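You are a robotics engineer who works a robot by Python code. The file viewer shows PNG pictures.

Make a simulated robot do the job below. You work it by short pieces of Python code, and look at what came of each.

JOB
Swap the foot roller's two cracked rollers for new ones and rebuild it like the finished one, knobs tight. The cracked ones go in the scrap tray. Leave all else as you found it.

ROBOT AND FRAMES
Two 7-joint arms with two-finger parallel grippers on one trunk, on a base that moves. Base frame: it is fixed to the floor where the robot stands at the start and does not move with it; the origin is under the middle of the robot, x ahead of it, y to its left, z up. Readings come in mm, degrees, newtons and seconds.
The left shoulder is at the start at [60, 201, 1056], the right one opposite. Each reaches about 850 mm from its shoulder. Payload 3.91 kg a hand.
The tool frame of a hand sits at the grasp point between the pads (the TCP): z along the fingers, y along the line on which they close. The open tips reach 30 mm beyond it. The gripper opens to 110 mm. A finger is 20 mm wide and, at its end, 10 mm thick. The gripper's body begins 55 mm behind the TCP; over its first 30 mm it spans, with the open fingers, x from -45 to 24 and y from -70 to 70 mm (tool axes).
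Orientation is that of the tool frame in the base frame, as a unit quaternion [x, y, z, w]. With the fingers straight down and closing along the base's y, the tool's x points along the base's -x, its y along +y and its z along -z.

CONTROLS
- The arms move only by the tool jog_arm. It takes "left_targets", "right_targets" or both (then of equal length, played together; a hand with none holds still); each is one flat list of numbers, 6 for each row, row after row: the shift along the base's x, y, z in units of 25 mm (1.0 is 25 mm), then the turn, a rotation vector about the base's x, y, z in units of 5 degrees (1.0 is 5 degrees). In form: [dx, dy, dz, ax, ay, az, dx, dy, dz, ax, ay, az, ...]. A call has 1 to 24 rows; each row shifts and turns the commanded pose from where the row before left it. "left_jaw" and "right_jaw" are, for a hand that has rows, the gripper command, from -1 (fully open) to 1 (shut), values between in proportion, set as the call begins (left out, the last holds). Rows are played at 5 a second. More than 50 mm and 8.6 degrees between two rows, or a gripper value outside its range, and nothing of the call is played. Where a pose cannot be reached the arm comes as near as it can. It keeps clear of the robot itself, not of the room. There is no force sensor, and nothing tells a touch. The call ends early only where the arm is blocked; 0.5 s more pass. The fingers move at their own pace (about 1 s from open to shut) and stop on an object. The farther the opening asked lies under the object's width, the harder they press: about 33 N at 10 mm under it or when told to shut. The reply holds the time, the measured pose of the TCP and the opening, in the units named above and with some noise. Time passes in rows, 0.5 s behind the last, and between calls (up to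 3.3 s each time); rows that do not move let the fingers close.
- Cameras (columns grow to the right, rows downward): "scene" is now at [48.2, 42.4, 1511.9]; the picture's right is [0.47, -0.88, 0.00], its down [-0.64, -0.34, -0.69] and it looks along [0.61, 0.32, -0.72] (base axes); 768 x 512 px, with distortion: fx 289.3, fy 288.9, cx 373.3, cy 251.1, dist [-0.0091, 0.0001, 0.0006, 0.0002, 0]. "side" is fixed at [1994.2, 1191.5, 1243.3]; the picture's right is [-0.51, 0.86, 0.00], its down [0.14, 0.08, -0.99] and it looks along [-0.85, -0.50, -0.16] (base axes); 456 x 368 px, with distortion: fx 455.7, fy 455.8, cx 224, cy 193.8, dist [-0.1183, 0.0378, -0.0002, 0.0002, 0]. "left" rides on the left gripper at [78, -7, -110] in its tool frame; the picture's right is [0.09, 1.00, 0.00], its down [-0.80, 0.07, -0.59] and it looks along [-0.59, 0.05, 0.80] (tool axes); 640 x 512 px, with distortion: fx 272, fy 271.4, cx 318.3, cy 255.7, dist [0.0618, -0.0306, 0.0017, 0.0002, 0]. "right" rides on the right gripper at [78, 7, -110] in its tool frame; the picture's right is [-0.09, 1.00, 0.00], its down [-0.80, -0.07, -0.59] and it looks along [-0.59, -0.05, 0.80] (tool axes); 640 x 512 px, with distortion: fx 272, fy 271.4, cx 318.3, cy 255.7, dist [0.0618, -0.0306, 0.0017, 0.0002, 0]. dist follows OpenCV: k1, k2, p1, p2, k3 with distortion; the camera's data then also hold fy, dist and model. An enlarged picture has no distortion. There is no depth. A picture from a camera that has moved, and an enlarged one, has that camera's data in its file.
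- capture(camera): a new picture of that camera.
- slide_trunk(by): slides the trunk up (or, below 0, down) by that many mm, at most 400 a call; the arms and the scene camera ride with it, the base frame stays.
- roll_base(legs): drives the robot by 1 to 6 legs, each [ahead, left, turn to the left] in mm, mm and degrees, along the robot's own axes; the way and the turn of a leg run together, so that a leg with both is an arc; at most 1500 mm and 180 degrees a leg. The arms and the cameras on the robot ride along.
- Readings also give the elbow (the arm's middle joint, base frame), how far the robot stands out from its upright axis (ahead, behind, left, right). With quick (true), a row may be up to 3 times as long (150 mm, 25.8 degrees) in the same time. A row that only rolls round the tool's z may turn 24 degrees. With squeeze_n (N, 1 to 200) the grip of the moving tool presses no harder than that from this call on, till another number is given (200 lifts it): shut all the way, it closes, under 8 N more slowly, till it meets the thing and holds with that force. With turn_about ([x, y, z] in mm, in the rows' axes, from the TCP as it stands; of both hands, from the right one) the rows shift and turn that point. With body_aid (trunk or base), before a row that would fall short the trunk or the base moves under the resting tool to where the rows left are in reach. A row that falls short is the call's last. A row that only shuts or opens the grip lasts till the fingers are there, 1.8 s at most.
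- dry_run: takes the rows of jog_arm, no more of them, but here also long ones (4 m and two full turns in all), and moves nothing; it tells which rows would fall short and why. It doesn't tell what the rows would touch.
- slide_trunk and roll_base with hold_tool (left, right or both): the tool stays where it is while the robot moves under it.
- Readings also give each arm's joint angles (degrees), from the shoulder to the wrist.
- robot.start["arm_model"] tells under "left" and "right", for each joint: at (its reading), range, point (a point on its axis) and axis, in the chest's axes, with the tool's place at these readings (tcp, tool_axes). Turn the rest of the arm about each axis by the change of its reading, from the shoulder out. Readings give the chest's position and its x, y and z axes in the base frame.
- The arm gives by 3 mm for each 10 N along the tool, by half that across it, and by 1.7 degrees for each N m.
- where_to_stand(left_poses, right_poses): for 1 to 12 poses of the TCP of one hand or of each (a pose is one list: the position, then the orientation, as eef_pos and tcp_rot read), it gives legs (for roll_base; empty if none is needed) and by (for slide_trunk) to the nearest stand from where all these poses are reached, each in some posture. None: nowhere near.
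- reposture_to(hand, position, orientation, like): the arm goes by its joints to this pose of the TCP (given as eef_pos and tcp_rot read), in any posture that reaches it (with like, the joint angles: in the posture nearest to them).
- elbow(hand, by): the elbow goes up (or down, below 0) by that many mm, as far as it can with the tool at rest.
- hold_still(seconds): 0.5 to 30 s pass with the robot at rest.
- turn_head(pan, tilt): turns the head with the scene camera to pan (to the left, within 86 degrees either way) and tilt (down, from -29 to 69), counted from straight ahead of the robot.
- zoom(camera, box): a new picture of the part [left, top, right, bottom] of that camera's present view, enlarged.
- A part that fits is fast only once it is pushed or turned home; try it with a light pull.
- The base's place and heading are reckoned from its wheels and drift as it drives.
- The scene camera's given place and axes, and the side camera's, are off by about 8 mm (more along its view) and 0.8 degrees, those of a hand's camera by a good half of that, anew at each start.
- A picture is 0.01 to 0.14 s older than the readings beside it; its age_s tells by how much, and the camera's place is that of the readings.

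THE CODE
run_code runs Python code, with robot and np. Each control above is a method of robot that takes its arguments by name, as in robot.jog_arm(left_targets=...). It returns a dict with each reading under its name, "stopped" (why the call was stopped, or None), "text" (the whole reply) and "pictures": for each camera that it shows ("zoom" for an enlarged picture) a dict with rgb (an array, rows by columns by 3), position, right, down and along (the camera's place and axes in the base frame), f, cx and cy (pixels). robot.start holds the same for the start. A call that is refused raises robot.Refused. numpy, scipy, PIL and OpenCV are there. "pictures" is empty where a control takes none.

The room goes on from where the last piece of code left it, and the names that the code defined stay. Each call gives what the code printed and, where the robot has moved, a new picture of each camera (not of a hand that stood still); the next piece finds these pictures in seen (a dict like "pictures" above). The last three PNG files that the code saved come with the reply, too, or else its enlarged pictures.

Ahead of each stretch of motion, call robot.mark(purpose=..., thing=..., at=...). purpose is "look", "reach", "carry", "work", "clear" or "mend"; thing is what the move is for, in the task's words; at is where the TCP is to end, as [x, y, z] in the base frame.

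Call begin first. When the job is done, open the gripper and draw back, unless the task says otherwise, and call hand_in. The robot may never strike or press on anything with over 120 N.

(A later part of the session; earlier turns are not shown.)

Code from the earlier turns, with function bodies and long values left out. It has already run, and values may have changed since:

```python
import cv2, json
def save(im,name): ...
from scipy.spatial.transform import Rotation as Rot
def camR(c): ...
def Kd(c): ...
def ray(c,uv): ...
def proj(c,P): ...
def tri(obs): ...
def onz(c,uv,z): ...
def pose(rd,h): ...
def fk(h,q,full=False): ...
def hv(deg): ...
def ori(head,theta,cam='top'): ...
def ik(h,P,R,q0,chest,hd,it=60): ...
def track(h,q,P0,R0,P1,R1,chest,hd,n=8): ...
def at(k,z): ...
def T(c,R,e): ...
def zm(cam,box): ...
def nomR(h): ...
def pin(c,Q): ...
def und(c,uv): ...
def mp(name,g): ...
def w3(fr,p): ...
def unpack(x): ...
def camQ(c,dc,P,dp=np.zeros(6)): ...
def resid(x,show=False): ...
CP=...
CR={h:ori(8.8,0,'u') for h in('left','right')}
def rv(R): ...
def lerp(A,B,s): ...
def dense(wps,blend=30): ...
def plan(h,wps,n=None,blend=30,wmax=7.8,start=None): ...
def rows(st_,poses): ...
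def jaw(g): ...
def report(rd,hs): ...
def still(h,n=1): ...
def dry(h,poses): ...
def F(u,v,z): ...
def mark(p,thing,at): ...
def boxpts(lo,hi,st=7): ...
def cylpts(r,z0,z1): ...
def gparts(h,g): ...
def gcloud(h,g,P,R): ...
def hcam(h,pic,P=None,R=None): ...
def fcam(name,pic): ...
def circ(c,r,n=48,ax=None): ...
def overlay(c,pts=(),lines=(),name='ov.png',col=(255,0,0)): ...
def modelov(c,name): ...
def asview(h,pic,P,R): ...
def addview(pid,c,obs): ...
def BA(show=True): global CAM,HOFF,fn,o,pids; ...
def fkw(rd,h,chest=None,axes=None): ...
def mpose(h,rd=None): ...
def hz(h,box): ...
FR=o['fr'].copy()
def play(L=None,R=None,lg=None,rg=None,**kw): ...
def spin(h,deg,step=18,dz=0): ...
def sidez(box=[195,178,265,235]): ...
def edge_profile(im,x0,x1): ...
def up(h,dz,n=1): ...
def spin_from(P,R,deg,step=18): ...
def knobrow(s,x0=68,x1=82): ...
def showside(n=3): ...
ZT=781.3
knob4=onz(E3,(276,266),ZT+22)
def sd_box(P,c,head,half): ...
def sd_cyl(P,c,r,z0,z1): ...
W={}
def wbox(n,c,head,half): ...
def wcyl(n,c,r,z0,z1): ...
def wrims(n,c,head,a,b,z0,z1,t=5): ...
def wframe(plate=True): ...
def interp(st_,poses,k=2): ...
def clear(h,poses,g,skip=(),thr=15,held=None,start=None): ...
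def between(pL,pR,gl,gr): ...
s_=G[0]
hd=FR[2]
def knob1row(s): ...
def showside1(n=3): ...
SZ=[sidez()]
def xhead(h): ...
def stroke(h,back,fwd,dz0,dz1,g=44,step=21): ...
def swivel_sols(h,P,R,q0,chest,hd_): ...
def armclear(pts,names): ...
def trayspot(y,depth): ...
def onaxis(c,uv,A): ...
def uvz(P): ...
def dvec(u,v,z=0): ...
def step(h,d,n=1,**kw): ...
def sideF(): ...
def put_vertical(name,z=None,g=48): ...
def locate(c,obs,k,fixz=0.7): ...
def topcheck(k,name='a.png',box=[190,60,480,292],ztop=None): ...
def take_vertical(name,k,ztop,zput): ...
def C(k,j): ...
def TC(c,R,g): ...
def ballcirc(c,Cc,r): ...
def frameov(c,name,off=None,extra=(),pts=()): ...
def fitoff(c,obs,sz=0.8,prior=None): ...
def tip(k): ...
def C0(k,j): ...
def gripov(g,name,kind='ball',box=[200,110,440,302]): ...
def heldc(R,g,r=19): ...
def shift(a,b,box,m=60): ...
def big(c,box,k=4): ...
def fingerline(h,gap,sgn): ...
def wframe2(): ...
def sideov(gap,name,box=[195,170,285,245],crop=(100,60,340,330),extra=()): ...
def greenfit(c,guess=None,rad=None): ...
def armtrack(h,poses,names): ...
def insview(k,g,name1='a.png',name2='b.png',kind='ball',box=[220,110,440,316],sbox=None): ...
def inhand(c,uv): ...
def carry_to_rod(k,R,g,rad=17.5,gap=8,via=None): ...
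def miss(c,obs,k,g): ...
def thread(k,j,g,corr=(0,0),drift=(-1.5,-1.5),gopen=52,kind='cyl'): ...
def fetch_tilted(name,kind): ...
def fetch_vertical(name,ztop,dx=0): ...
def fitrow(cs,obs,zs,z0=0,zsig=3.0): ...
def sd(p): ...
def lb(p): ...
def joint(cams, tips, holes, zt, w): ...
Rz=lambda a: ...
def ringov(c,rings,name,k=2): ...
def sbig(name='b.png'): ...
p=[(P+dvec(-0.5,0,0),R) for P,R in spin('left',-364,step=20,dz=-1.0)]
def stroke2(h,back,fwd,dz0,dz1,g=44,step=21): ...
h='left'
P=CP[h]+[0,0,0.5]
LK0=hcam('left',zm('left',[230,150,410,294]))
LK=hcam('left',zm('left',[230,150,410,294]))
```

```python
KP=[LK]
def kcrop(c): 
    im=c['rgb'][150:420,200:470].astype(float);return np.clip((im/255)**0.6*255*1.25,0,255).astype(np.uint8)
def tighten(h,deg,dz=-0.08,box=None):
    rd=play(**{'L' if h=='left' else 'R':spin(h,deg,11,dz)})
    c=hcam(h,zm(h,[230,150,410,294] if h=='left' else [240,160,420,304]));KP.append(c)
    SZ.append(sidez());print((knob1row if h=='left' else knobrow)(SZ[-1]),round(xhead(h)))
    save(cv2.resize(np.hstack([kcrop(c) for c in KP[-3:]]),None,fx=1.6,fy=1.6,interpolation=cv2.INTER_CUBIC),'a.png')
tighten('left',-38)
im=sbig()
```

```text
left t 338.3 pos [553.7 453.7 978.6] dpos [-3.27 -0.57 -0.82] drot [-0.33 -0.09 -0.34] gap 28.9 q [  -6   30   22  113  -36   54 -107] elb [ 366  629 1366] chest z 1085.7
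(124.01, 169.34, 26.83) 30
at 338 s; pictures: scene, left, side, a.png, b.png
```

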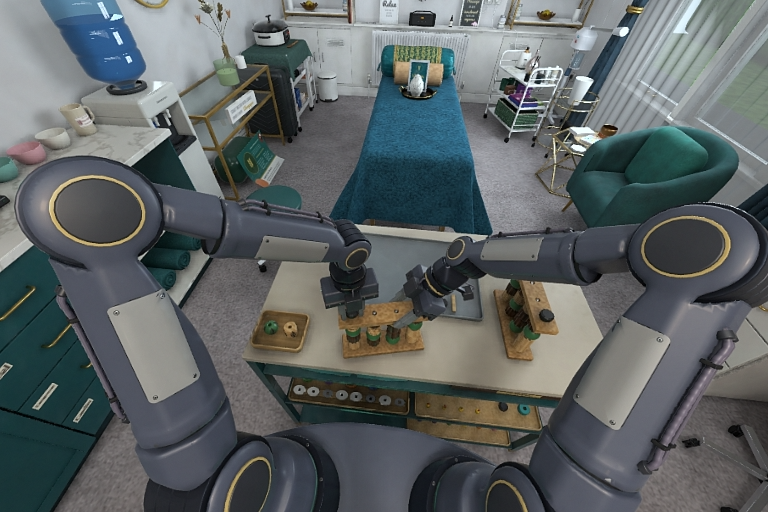

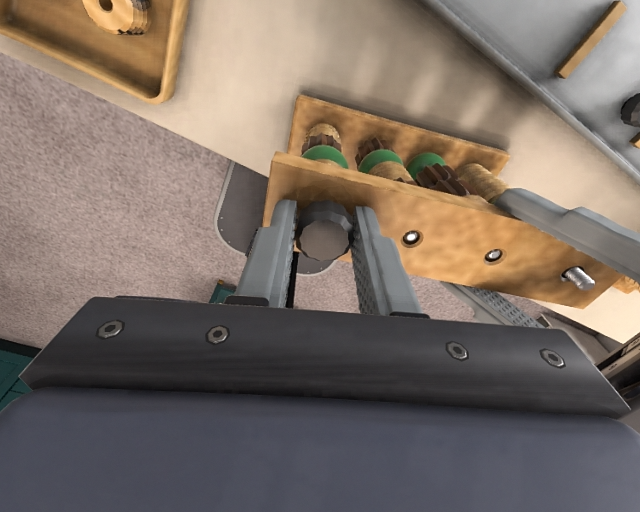

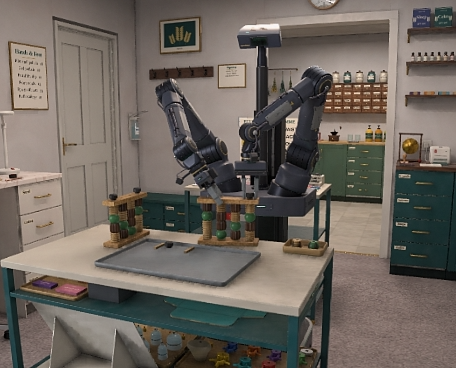

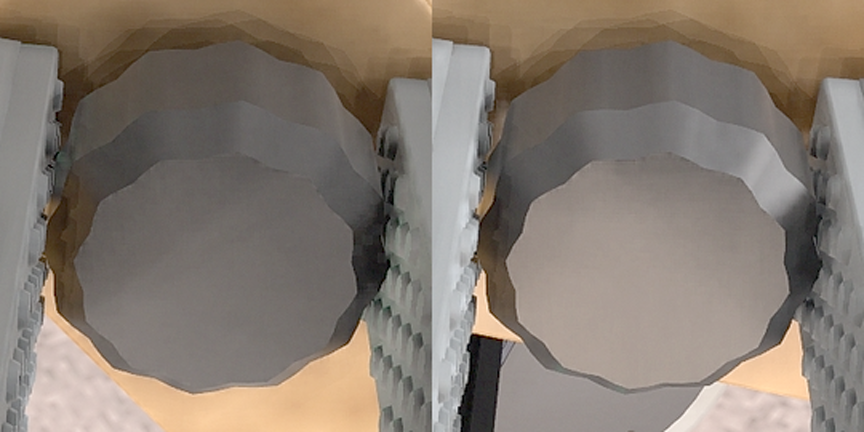

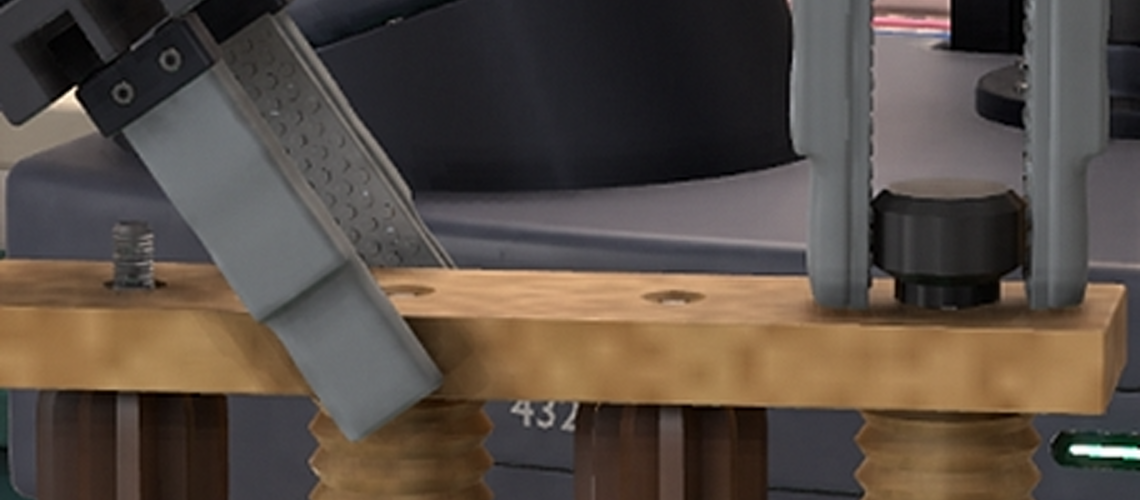

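```python
tighten('left',-38)
im=sbig()
```

```text
left t 339.6 pos [553.9 453.9 978.5] dpos [-3.07 -0.37 -0.84] drot [-0.21  0.24  0.43] gap 28.9 q [   0   32   30  113  -40   57 -141] elb [ 377  647 1354] chest z 1085.7
(124.16, 169.33, 26.74) -8
at 340 s; pictures: scene, left, side, a.png, b.png
```

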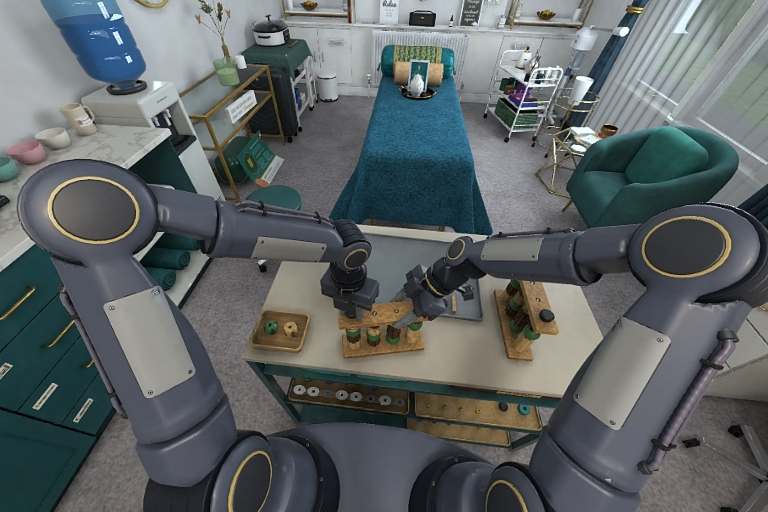

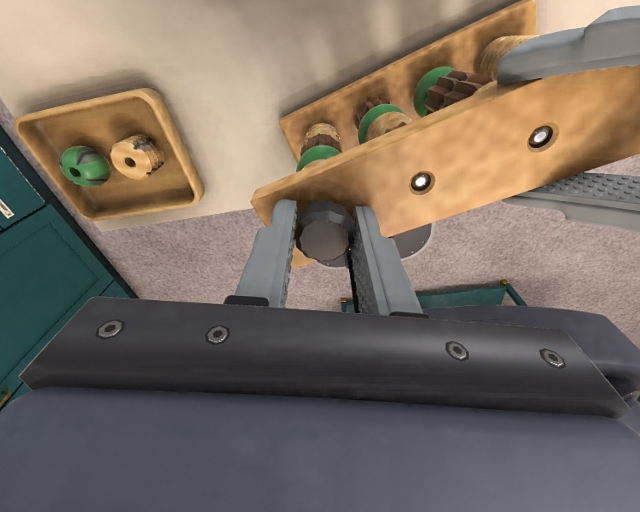

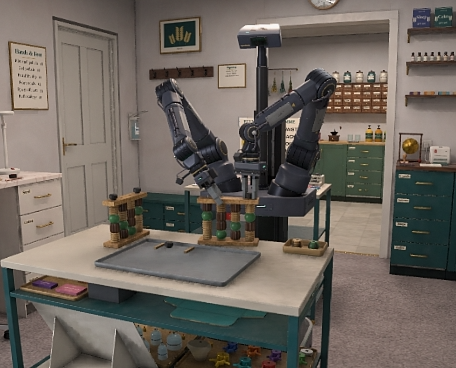

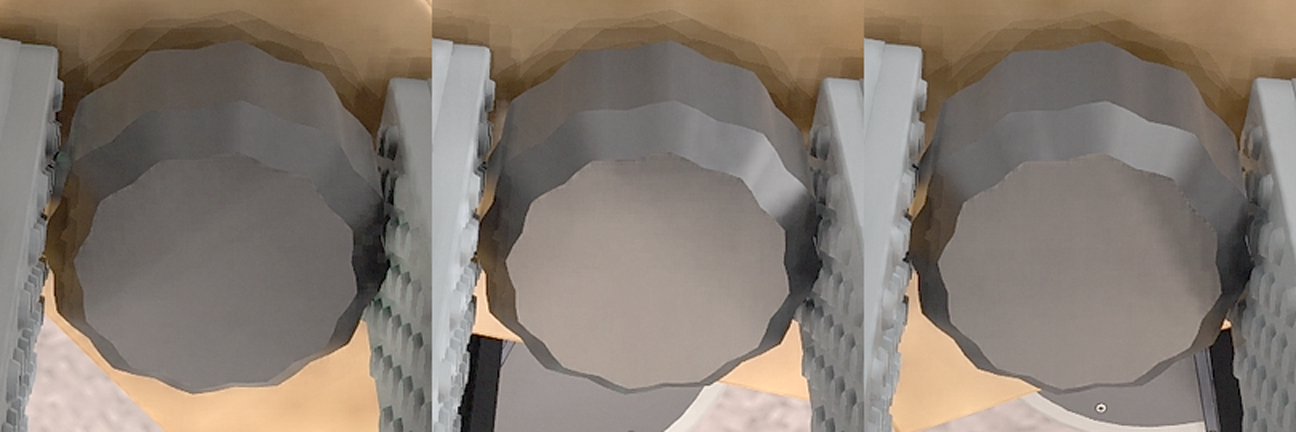

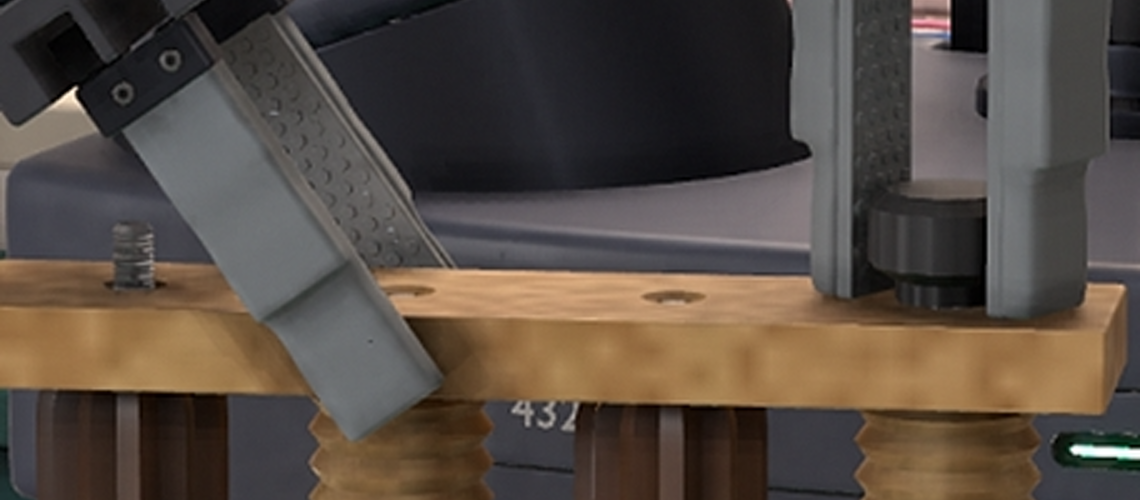

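```python
tighten('left',-23)
im=sbig()
```

```text
left t 340.7 pos [553.8 453.9 978.4] dpos [-3.17 -0.37 -0.86] drot [0.03 0.11 0.73] gap 28.9 q [   4   33   35  113  -43   59 -161] elb [ 381  655 1346] chest z 1085.7
(124.1, 169.34, 26.78) -31
at 341 s; pictures: scene, left, side, a.png, b.png
```

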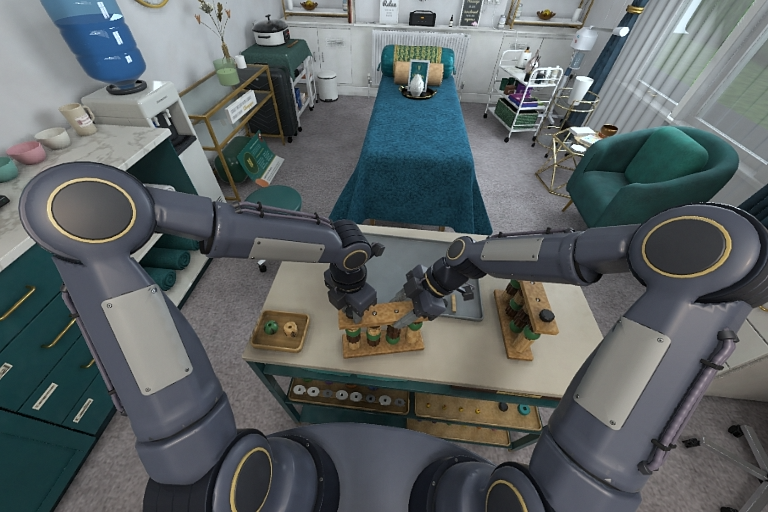

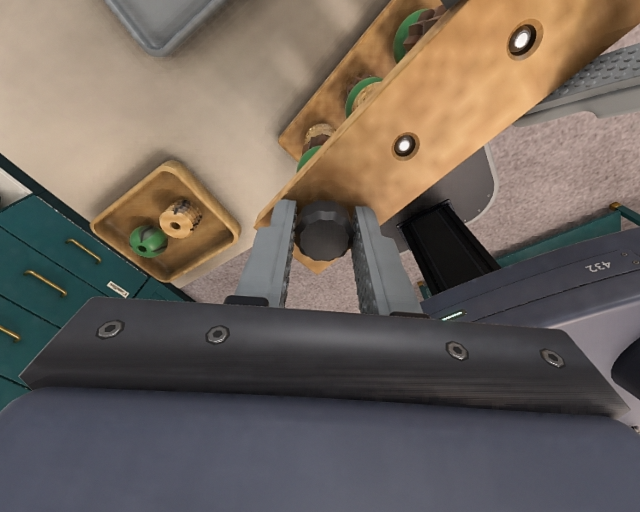

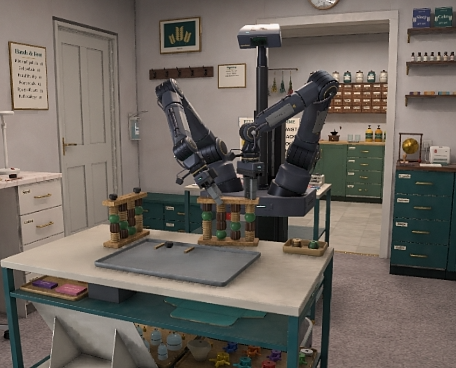

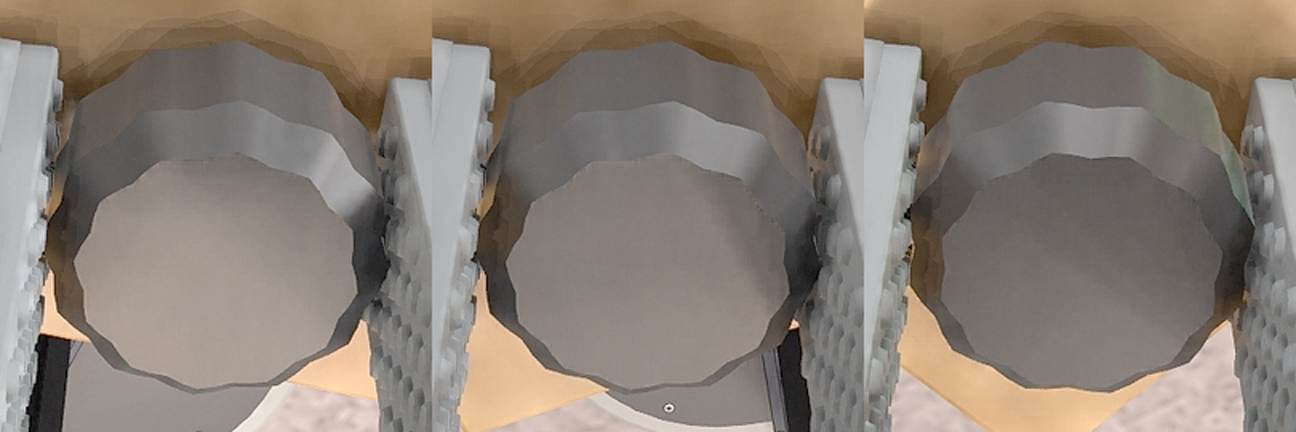

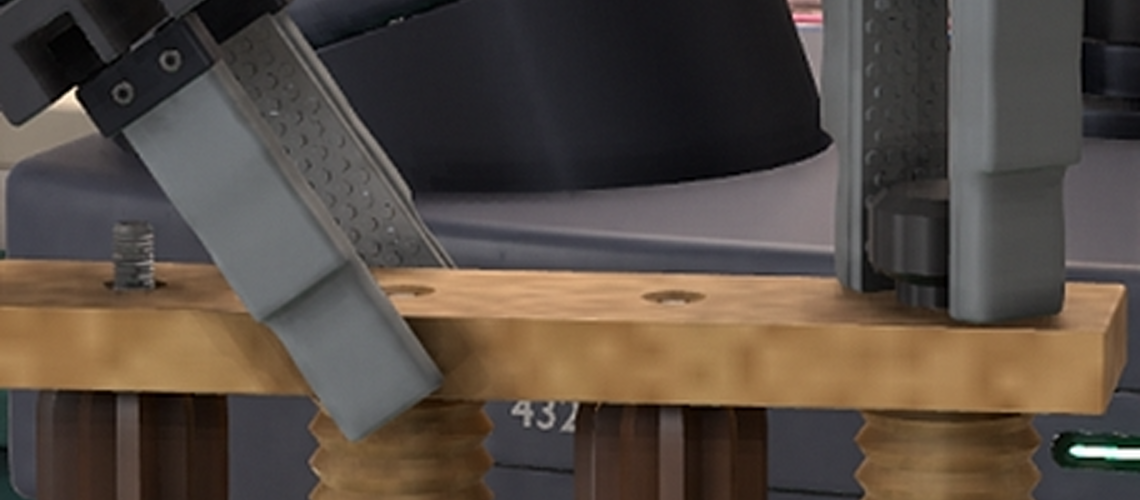

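```python
print(knob4, uvz(CP['left']), uvz(CP['right']))
g=np.mgrid[690:810:2,150:330:2].reshape(2,-1).T
for n in ['slat1','slat2']:
    Q=np.c_[g,np.full(len(g),ZT+3)];m=W[n](Q)<=0.5;pts=Q[m]
    u_,s__,vt=np.linalg.svd(pts[:,:2]-pts[:,:2].mean(0),full_matrices=False);print(n,pts.mean(0),np.degrees(np.arctan2(vt[0,1],vt[0,0])),np.ptp((pts[:,:2])@vt[0]),np.ptp(pts[:,:2]@vt[1]))
c=fcam('side',zm('side',[150,232,205,262]));overlay(c,[np.r_[knob4[:2],ZT+22]],[],'a.png')
```

```text
[746.36 234.98 803.3 ] [ -1.54   1.81 979.26] [113.82   1.3  953.6 ]
slat1 [743.  318.  784.3] 7.329346691075603 59.56725755266302 8.815077114820724
slat2 [757.  200.  784.3] 7.329346691075603 59.56725755266302 8.815077114820681
at 341 s; pictures: a.png
```

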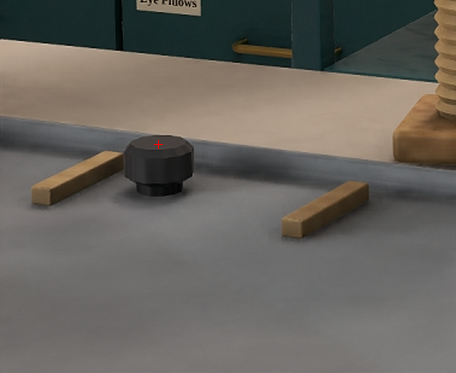

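```python
wbox('plate',F(1.5*s_-1.5,2.3,937.5),FR[2]+.6,(1.5*s_+32,25,7.5))
wcyl('knob1',F(-1.5,1.9,0),15,945,967)
RhL=ori(hd+0.6,35,'u');PhL=T(F(s_-1.5,2.2,940),RhL,18)
def mid(Ra,Rb,t): return Rot.from_rotvec(rv(Rb@Ra.T)*t).as_matrix()@Ra
R0=CR['left'];P0=CP['left']
pL=still('left',2)+plan('left',[(P0+[0,0,28],R0,20),(P0+[0,0,45]+dvec(10,0),mid(R0,RhL,.25),30),(PhL-RhL[:,2]*40+[0,0,22],RhL,30),(PhL,RhL,18)],blend=15)
Rk=ori(282,0);Pk=np.array([746.5,235,816.3])
P0=CP['right'];R0=CR['right']
pR=still('right',3)+plan('right',[(P0-R0[:,2]*35+[0,0,22],R0,22),(np.array([700,255,985.]),mid(R0,Rk,.7),40),(Pk+[0,0,75],Rk,40),(Pk+[0,0,42],Rk,25)],blend=25)
print(len(pL),len(pR))
print(clear('left',pL[3:],66,thr=12));print(clear('right',pR[4:],64,thr=20))
print(between(pL,pR,66,64))
```

```text
25 14
{('fing', 'plate'): (7.8, 20)}
{('fing', 'plate'): (5.4, 0), ('fing', 'rod4'): (12.1, 2), ('fing', 's3_3'): (16.6, 0)}
[50, 50, 52, 56, 54, 61, 80, 101, 123, 140, 151, 158, 160, 161, 160, 160, 160, 162, 164, 166, 168, 168, 161, 154, 150]
at 341 s; pictures: none, as the robot has not moved
```

```python
R0=CR['left'];P0=CP['left']
pL=still('left',2)+plan('left',[(P0+[0,0,28],R0,20),(P0+[0,0,42]+dvec(8,0),mid(R0,RhL,.2),30),(PhL-RhL[:,2]*35+[0,0,20],mid(R0,RhL,.97),30),(PhL,RhL,20)],blend=15,wmax=8.4)
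print(len(pL),clear('left',pL[3:],66,thr=12))
print(dry('left',pL[:24]),dry('right',pR))
mark('reach','top plate (left hand steadies it) and knob 4',Pk)
rd=play(L=pL,R=pR,lg=66,rg=64)
LH=hz('left',[200,120,440,312]);save(LH['rgb'],'a.png')
RK=hz('right',[240,120,420,264]);save(RK['rgb'],'b.png')
```

```text
23 {('fing', 'knob1'): (7.5, 10), ('fing', 'plate'): (7.8, 19)}
every row is in reach every row is in reach
left t 346.1 pos [568.7 414.9 954.2] dpos [-3.12 -0.36 -0.54] drot [ 0.09 -0.05  0.15] gap 65.8 q [  6  31  20 122   8  19 -77] elb [ 361  660 1355] chest z 1083.9
right t 346.1 pos [746.5 236.2 858.1] dpos [ 0.   1.2 -0.2] drot [ 0.16  0.02 -0.07] gap 64.0 q [ -9  54  -9  84 -18  45 -76] elb [ 549  138 1285] chest z 1083.9
at 346 s; pictures: scene, right, left, side, a.png, b.png
```

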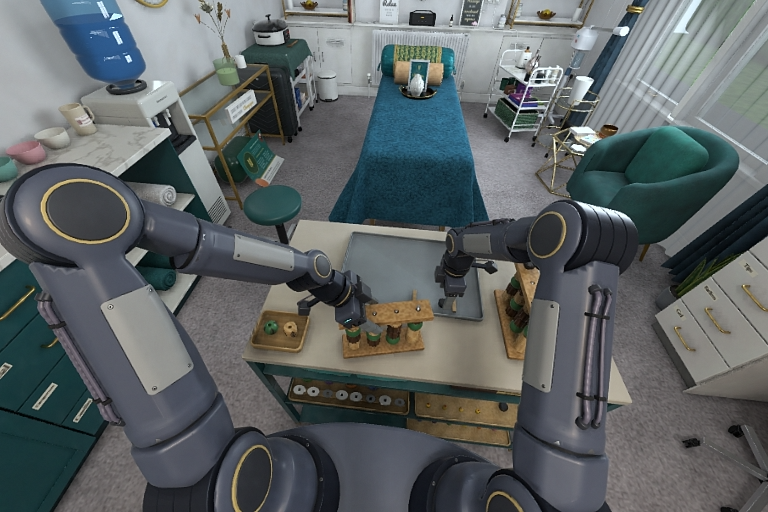

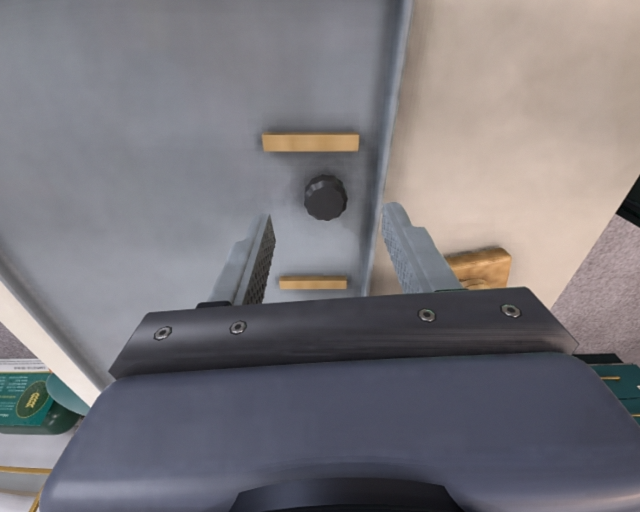

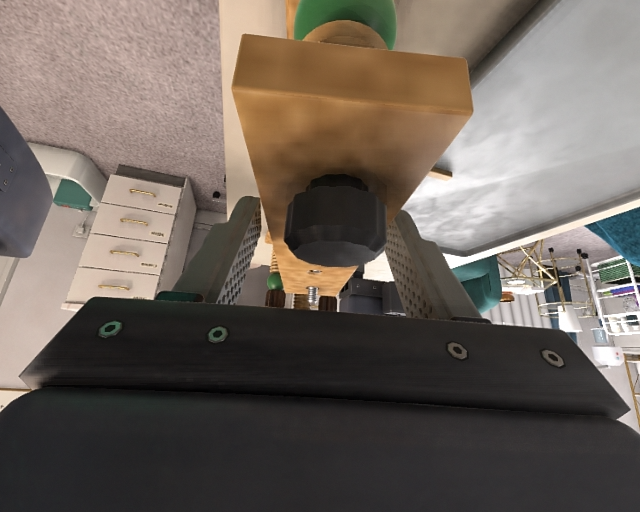

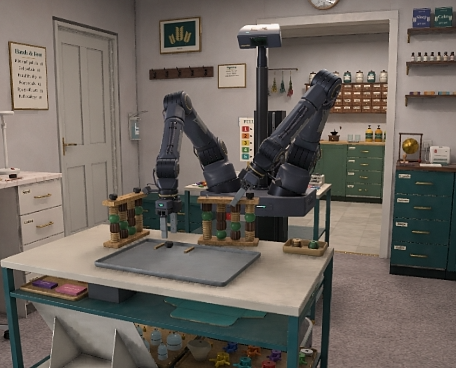

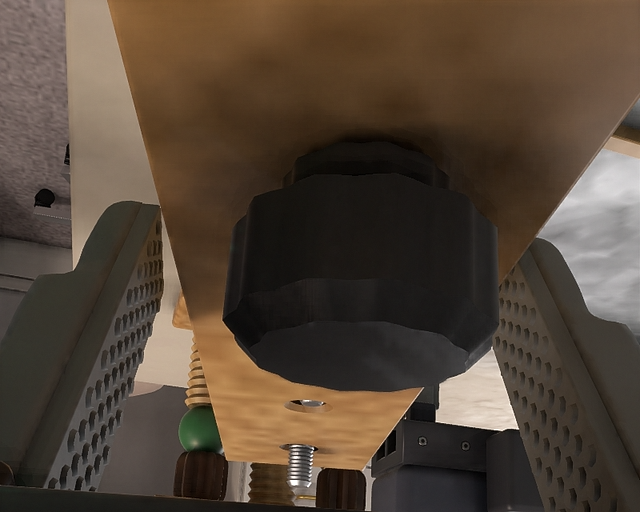

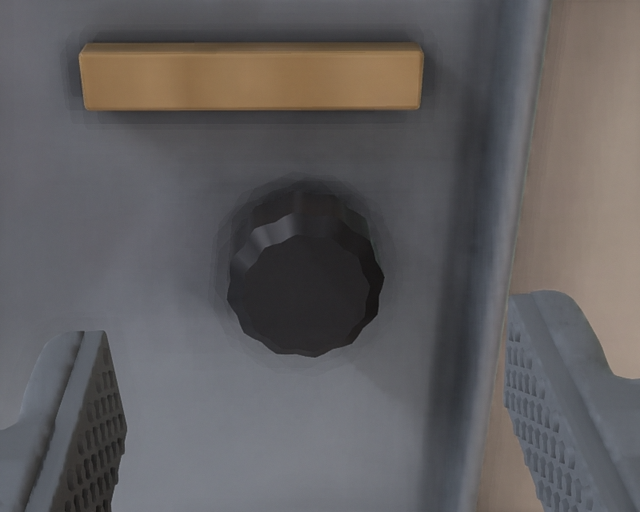

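```python
cl=hcam('left',seen['left'])
for nm,uv,z in [('c1',(232,88),945),('c2',(473,113),945),('stud4',(312.5,288.5),945),('h3',(315,272.3),945)]: print(nm,uvz(onz(cl,uv,z)))
print('TCP',uvz(CP['left']))
RKc=hcam('right',RK)
K=onz(RKc,(305,295),803.3);print('knob',K,CP['right'])
for uv,z in[((445,330),782),((462,330),788),((485,330),793),((505,330),793)]:
    q=onz(RKc,uv,z);print(uv,(q-K)@CR['right'])
print('slat',(onz(RKc,(305,110),789)-K)@CR['right'])
ringov(RKc,[(K,11.8),(K-[0,0,3],15)],'a.png',k=1)
Pk=np.r_[K[:2],816.3]
print(clear('right',[(Pk,CR['right'])],42,thr=15))
```

```text
c1 [-29.61 -24.28 945.  ]
c2 [-30.15  25.74 945.  ]
stud4 [169.59   4.09 945.  ]
h3 [111.47   2.32 945.  ]
TCP [ 40.2    2.09 954.74]
knob [746.66 234.35 803.3 ] [746.5 235.  858.3]
(445, 330) [-21.24  28.78  21.3 ]
(462, 330) [-18.39  31.44  15.3 ]
(485, 330) [-16.17  35.24  10.3 ]
(505, 330) [-16.57  39.25  10.3 ]
slat [29.09  2.78 14.3 ]
{('fing', 'trayrim1'): (-2.7, 0), ('fing', 'trayfloor'): (5.0, 0), ('fing', 'knob4'): (5.9, 0), ('fing', 'table'): (8.8, 0)}
at 346 s; pictures: a.png
```

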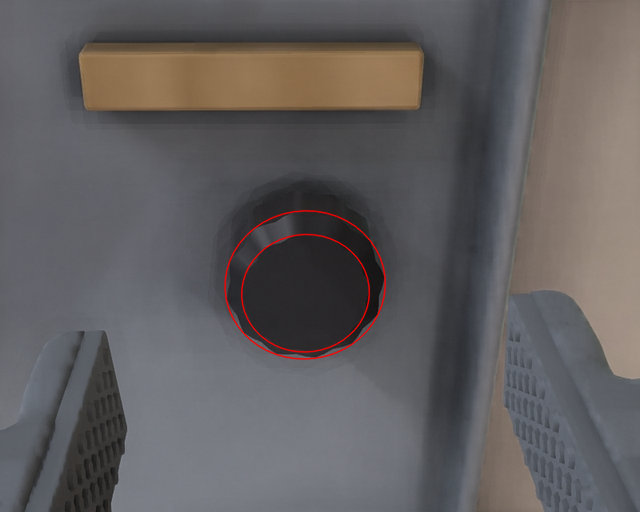

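```python
im=cv2.resize(np.clip((RK['rgb'][0:512,380:600]/255.)**1.3*400,0,255).astype(np.uint8),None,fx=2,fy=2,interpolation=cv2.INTER_CUBIC);save(im,'a.png')
for row in (150,200,250,300,350):
    p=RK['rgb'][row-3:row+4,420:540].astype(float).mean((0,2));print(row,np.round(p[::4]).astype(int).tolist())
Q=np.array([K+CR['right']@np.array([0,y,0]) for y in np.arange(20,50,2.)])
for z in(783,786,790,794,798):
    Q[:,2]=z;print(z,W['trayrim1'](Q).round(0))
for uv in[(85,110),(420,110)]: print((onz(RKc,uv,789)-K)@CR['right'])
```

```text
150 [81, 81, 82, 82, 81, 79, 77, 77, 73, 66, 59, 55, 55, 56, 57, 54, 52, 60, 68, 75, 80, 88, 101, 110, 113, 115, 99, 99, 106, 105]
200 [89, 88, 87, 86, 85, 84, 83, 78, 70, 64, 61, 60, 61, 61, 58, 62, 65, 68, 76, 84, 95, 105, 112, 117, 106, 96, 101, 106, 107, 110]
250 [85, 86, 86, 85, 82, 80, 73, 66, 63, 62, 62, 60, 57, 55, 58, 65, 72, 77, 84, 102, 110, 117, 111, 97, 96, 102, 105, 108, 110, 114]
300 [87, 87, 84, 82, 77, 69, 61, 57, 56, 59, 57, 55, 56, 63, 70, 77, 83, 100, 108, 110, 109, 95, 104, 106, 98, 97, 96, 95, 94, 99]
350 [89, 87, 84, 76, 64, 58, 56, 55, 56, 52, 49, 51, 58, 67, 73, 91, 104, 109, 109, 100, 113, 112, 94, 106, 93, 102, 103, 104, 104, 101]
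783 [ 9.  7.  5.  3.  1. -1. -2. -1.  1.  3.  5.  7.  9. 11. 13.]
786 [ 9.  7.  5.  3.  1. -1. -3. -1.  1.  3.  5.  7.  9. 11. 13.]
790 [ 9.  7.  5.  3.  1. -1. -3. -1.  1.  3.  5.  7.  9. 11. 13.]
794 [ 9.  7.  5.  4.  2.  1.  1.  1.  2.  3.  5.  7.  9. 11. 13.]
798 [11.  9.  8.  6.  6.  5.  5.  5.  6.  6.  7.  9. 10. 12. 14.]
[ 33.02 -36.39  14.3 ]
[27.03 23.28 14.3 ]
at 346 s; pictures: a.png
```

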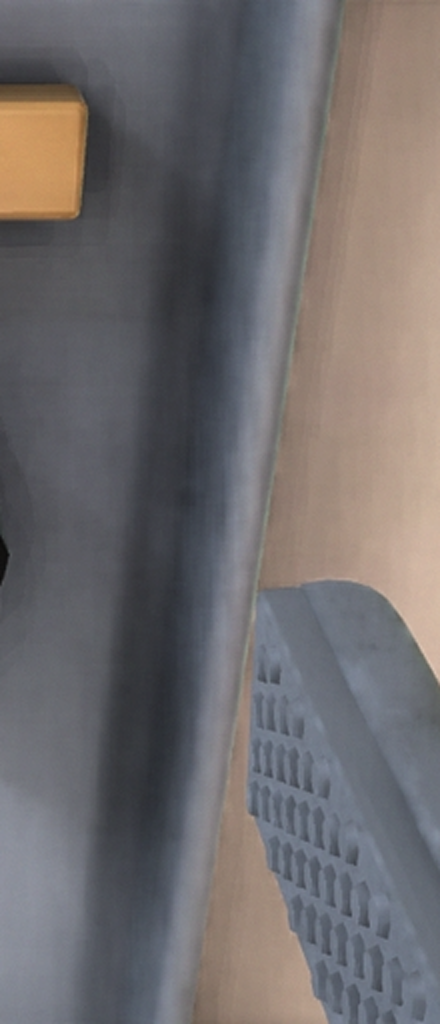

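```python
Pk=np.r_[K[:2],818.0]-0.6*CR['right'][:,1]-0.3*CR['right'][:,0]
mark('reach','knob 4',Pk)
pR=still('right',1)+plan('right',[(Pk+[0,0,20],CR['right'],10),(Pk,CR['right'],8)],blend=3)
pL=plan('left',[(CP['left']+dvec(0,-0.3,0),CR['left'])],n=1)
rd=play(L=pL+[pL[-1]]*(len(pR)-1),R=pR,lg=0,rg=38)
RK=hcam('right',zm('right',[240,160,420,304]));save(RK['rgb'],'a.png')
im=sbig()
```

```text
left t 348.5 pos [568.8 415.1 954.7] dpos [-2.74 -0.05 -0.04] drot [0.16 0.04 0.14] gap 49.6 q [  6  31  20 122   8  19 -77] elb [ 361  660 1355] chest z 1083.9
right t 348.5 pos [747.  233.9 817.6] dpos [-0.18 -0.87 -0.4 ] drot [ 0.14  0.18 -0.39] gap 37.8 q [ -8  59  -9  83 -18  41 -76] elb [ 562  143 1260] chest z 1083.9
at 349 s; pictures: scene, right, left, side, a.png, b.png
```

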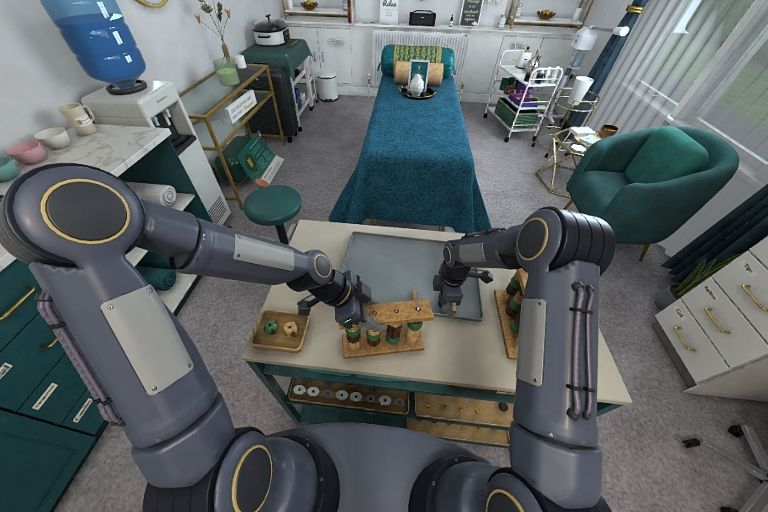

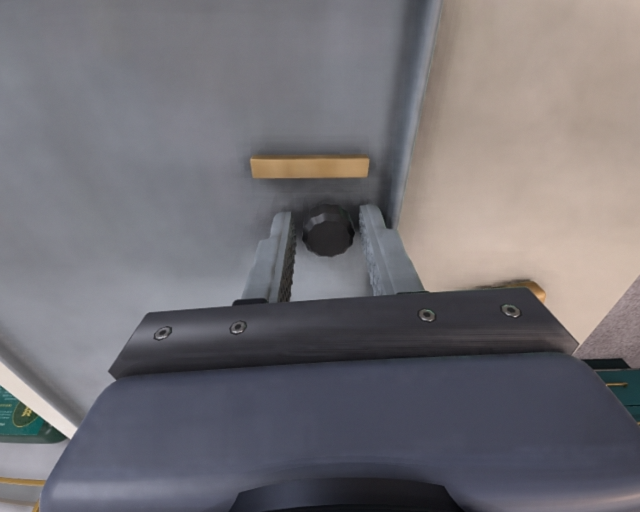

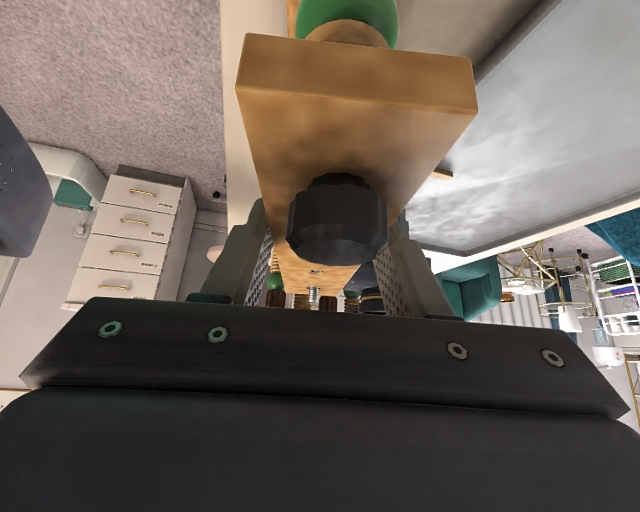

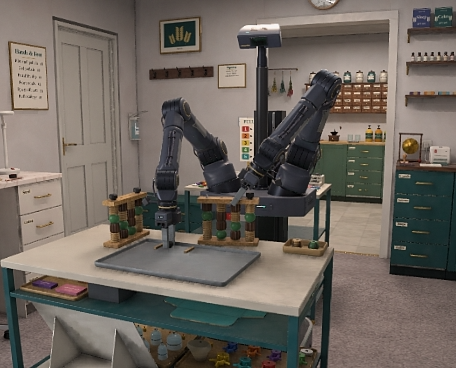

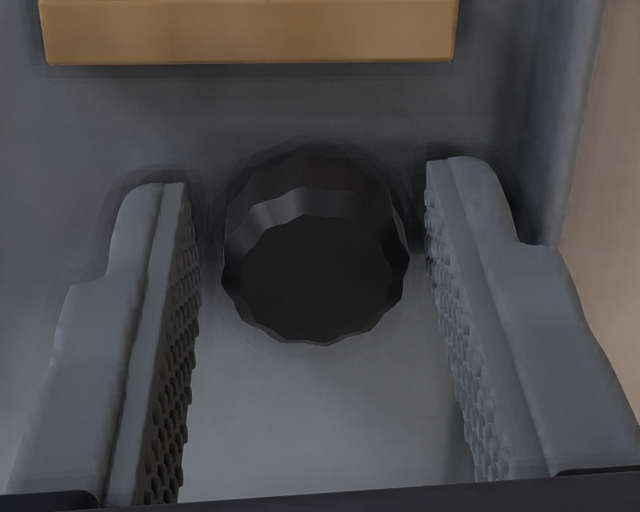

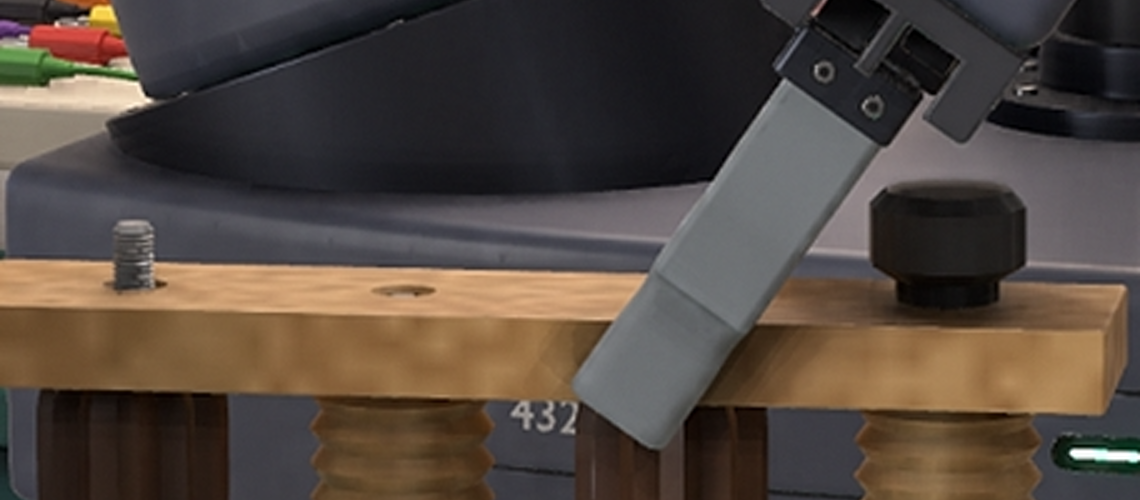

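```python
R0=CR['right'];P0=CP['right'];R4=ori(374,0);P4=F(153.3,3.0,1003)
pR=plan('right',[(P0+[0,0,45],R0,20),(np.array([690,268,1010.]),mid(R0,R4,.6),40),(P4+[0,0,18],mid(R0,R4,.97),30),(P4,R4,10)],blend=25)
kn=np.array([[15*np.cos(a),15*np.sin(a),z] for a in np.linspace(0,6.28,12) for z in(15,36.5)])
print(len(pR),clear('right',pR[1:],29,held=kn,skip=('knob4',),thr=20))
print(between(still('left',1),pR,50,29));print(dry('right',pR))
rd=play(R=still('right',1),rg=0)
if 27<rd['right_gripper_mm' if 'right_gripper_mm' in rd else [k for k in rd if 'right' in k and ('open' in k or 'grip' in k)][0]]<31 if False else True:
    pass
print([k for k in rd.keys()])
```

```text
16 {('fing', 'trayrim1'): (11.2, 0), ('held', 'rod4'): (11.7, 14), ('held', 'trayfloor'): (15.1, 0), ('held', 'trayrim1'): (15.1, 0), ('fing', 'rod4'): (17.6, 14), ('held', 'slat2'): (18.1, 0), ('held', 'table'): (18.9, 0)}
[151, 151, 152, 153, 152, 148, 130, 114, 103, 94, 83, 73, 64, 55, 48, 45]
every row is in reach
right t 349.3 pos [746.9 233.8 817.9] dpos [-0.28 -0.97 -0.1 ] drot [ 0.23  0.11 -0.39] gap 28.4 q [ -8  59  -9  83 -18  41 -76] elb [ 563  142 1259] chest z 1083.9
['stopped', 'text', 't', 'left_eef_pos', 'left_tcp_rot', 'left_finger_gap', 'left_joint angles', 'left_elbow', 'right_eef_pos', 'right_tcp_rot', 'right_finger_gap', 'right_joint angles', 'right_elbow', "right joints allow a turn about the tool's z of", 'trunk travel left (down, up)', 'robot x, y, heading', 'stands out', 'chest position', 'chest axes', 'head pan, tilt', 'pictures']
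at 349 s; pictures: scene, right, side
```

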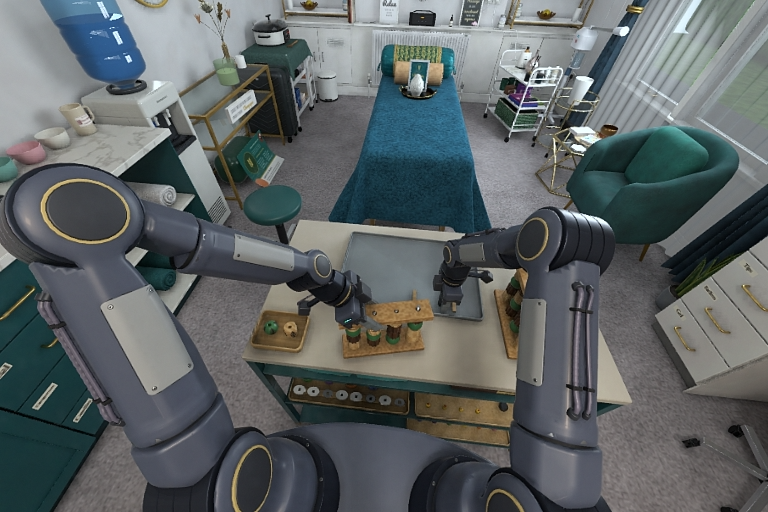

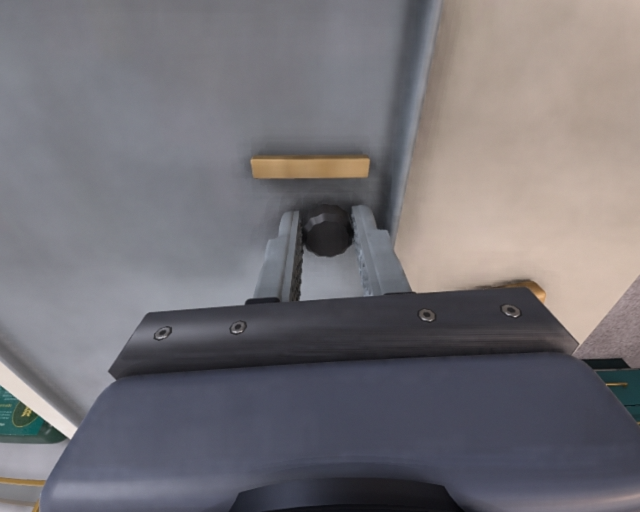

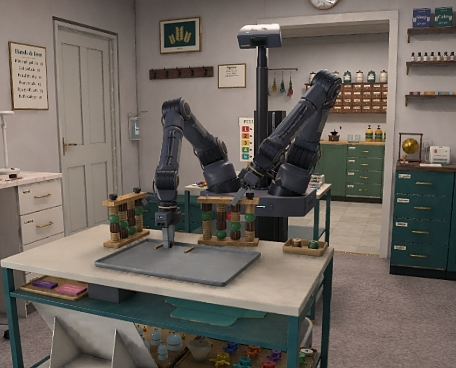

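```python
W.pop('knob4',None)
mark('carry','knob 4',P4-[0,0,17])
rd=play(R=pR)
print(rd["right joints allow a turn about the tool's z of"])
RK=hcam('right',zm('right',[240,160,420,304]));save(RK['rgb'],'a.png')
im=sbig()
RC=hcam('right',zm('right',[120,120,400,344]));save(RC['rgb'],'c.png')
```

```text
right t 352.9 pos [ 612.4  309.4 1001.1] dpos [ 0.2  -0.21 -1.9 ] drot [-0.16  0.33 -0.11] gap 28.4 q [ -14   32   15  103  -30   59 -140] elb [ 458   92 1370] chest z 1083.9
[360.0, -60.0]
at 353 s; pictures: scene, right, side, a.png, b.png, c.png
```

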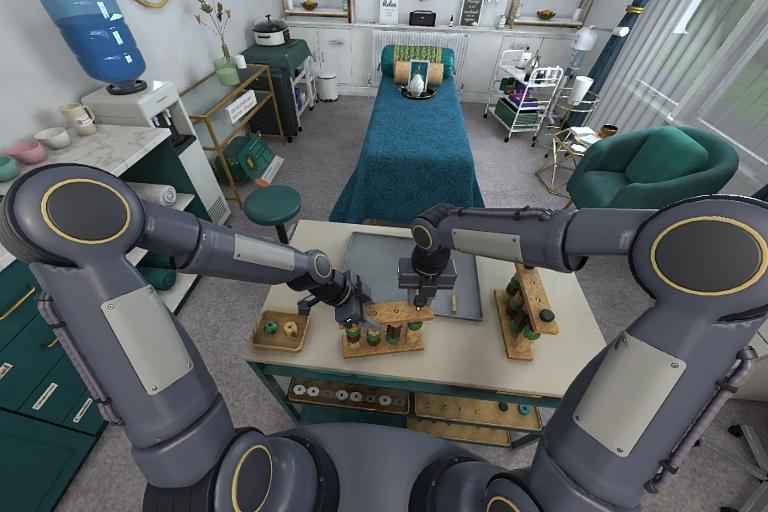

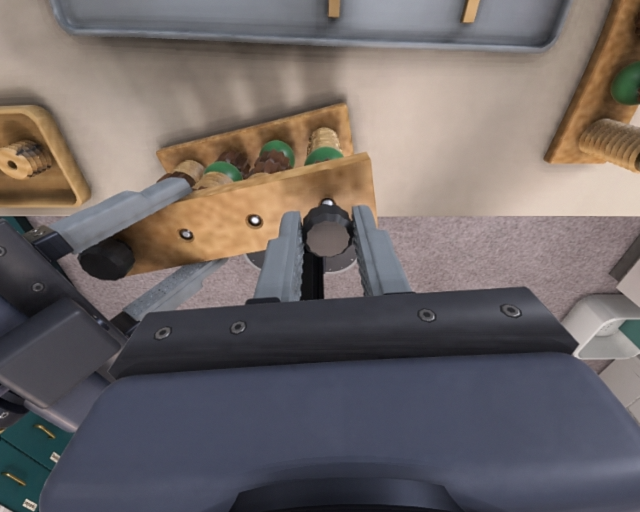

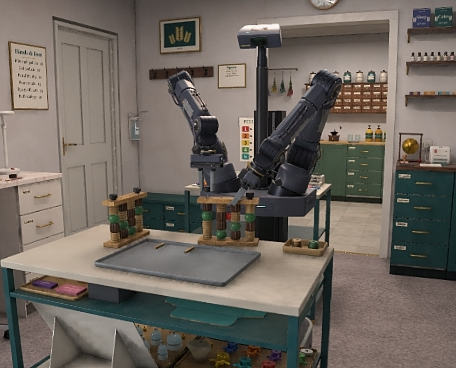

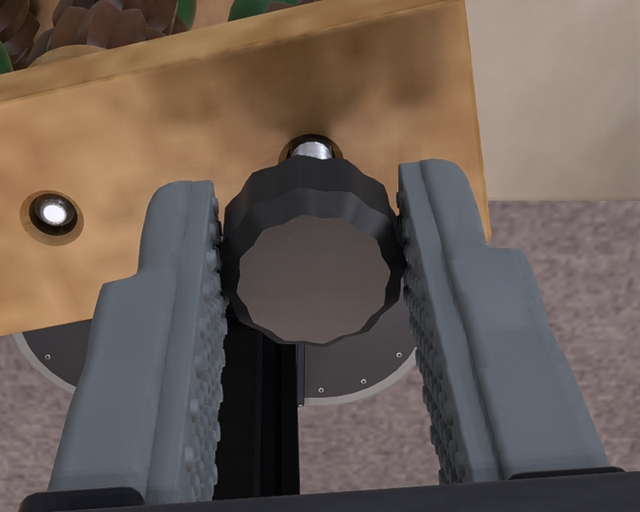

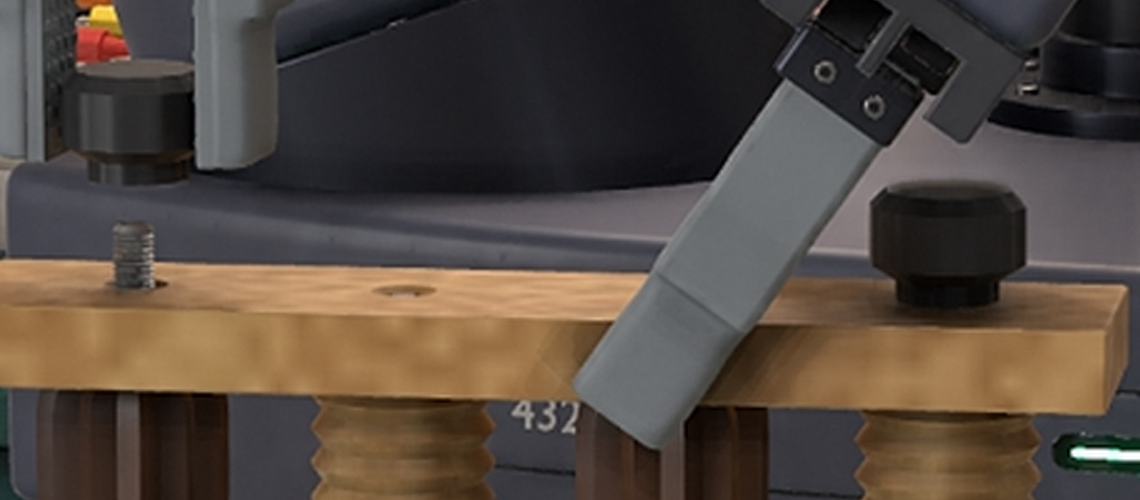

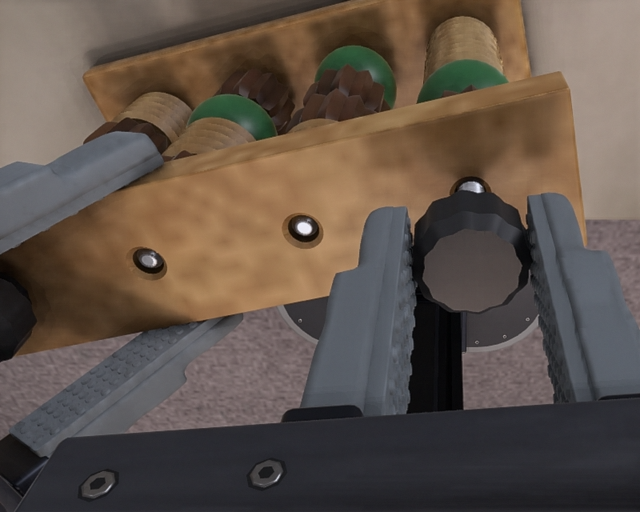

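```python
for z in(945,946):
    print('hole4',uvz(onz(RK,(311,161),z)),'h3',uvz(onz(RK,(52.5,218),z)),'t3',uvz(onz(RK,(55,213),z-.7)),'t2',uvz(onz(RC,(148.5,259.5),z-.7)))
for z in (CP['right'][2]-14.4,CP['right'][2]-15):print('knob top',uvz(onz(RK,(314,278.5),z)))
print('TCP',uvz(CP['right']))
ringov(RK,[(F(153.6,1.8,945),6.0),(onz(RK,(314,278.5),CP['right'][2]-14.6),11.6)],'a.png')
```

```text
hole4 [153.99   0.62 945.  ] h3 [101.78  -0.65 945.  ] t3 [102.39  -0.03 944.3 ] t2 [ 50.25  -0.45 944.3 ]
hole4 [154.06   1.1  946.  ] h3 [102.15  -0.16 946.  ] t3 [102.75   0.45 945.3 ] t2 [ 50.93   0.03 945.3 ]
knob top [153.47   2.22 988.6 ]
knob top [153.41   1.84 988.  ]
TCP [ 153.3    3.  1003. ]
at 353 s; pictures: a.png
```

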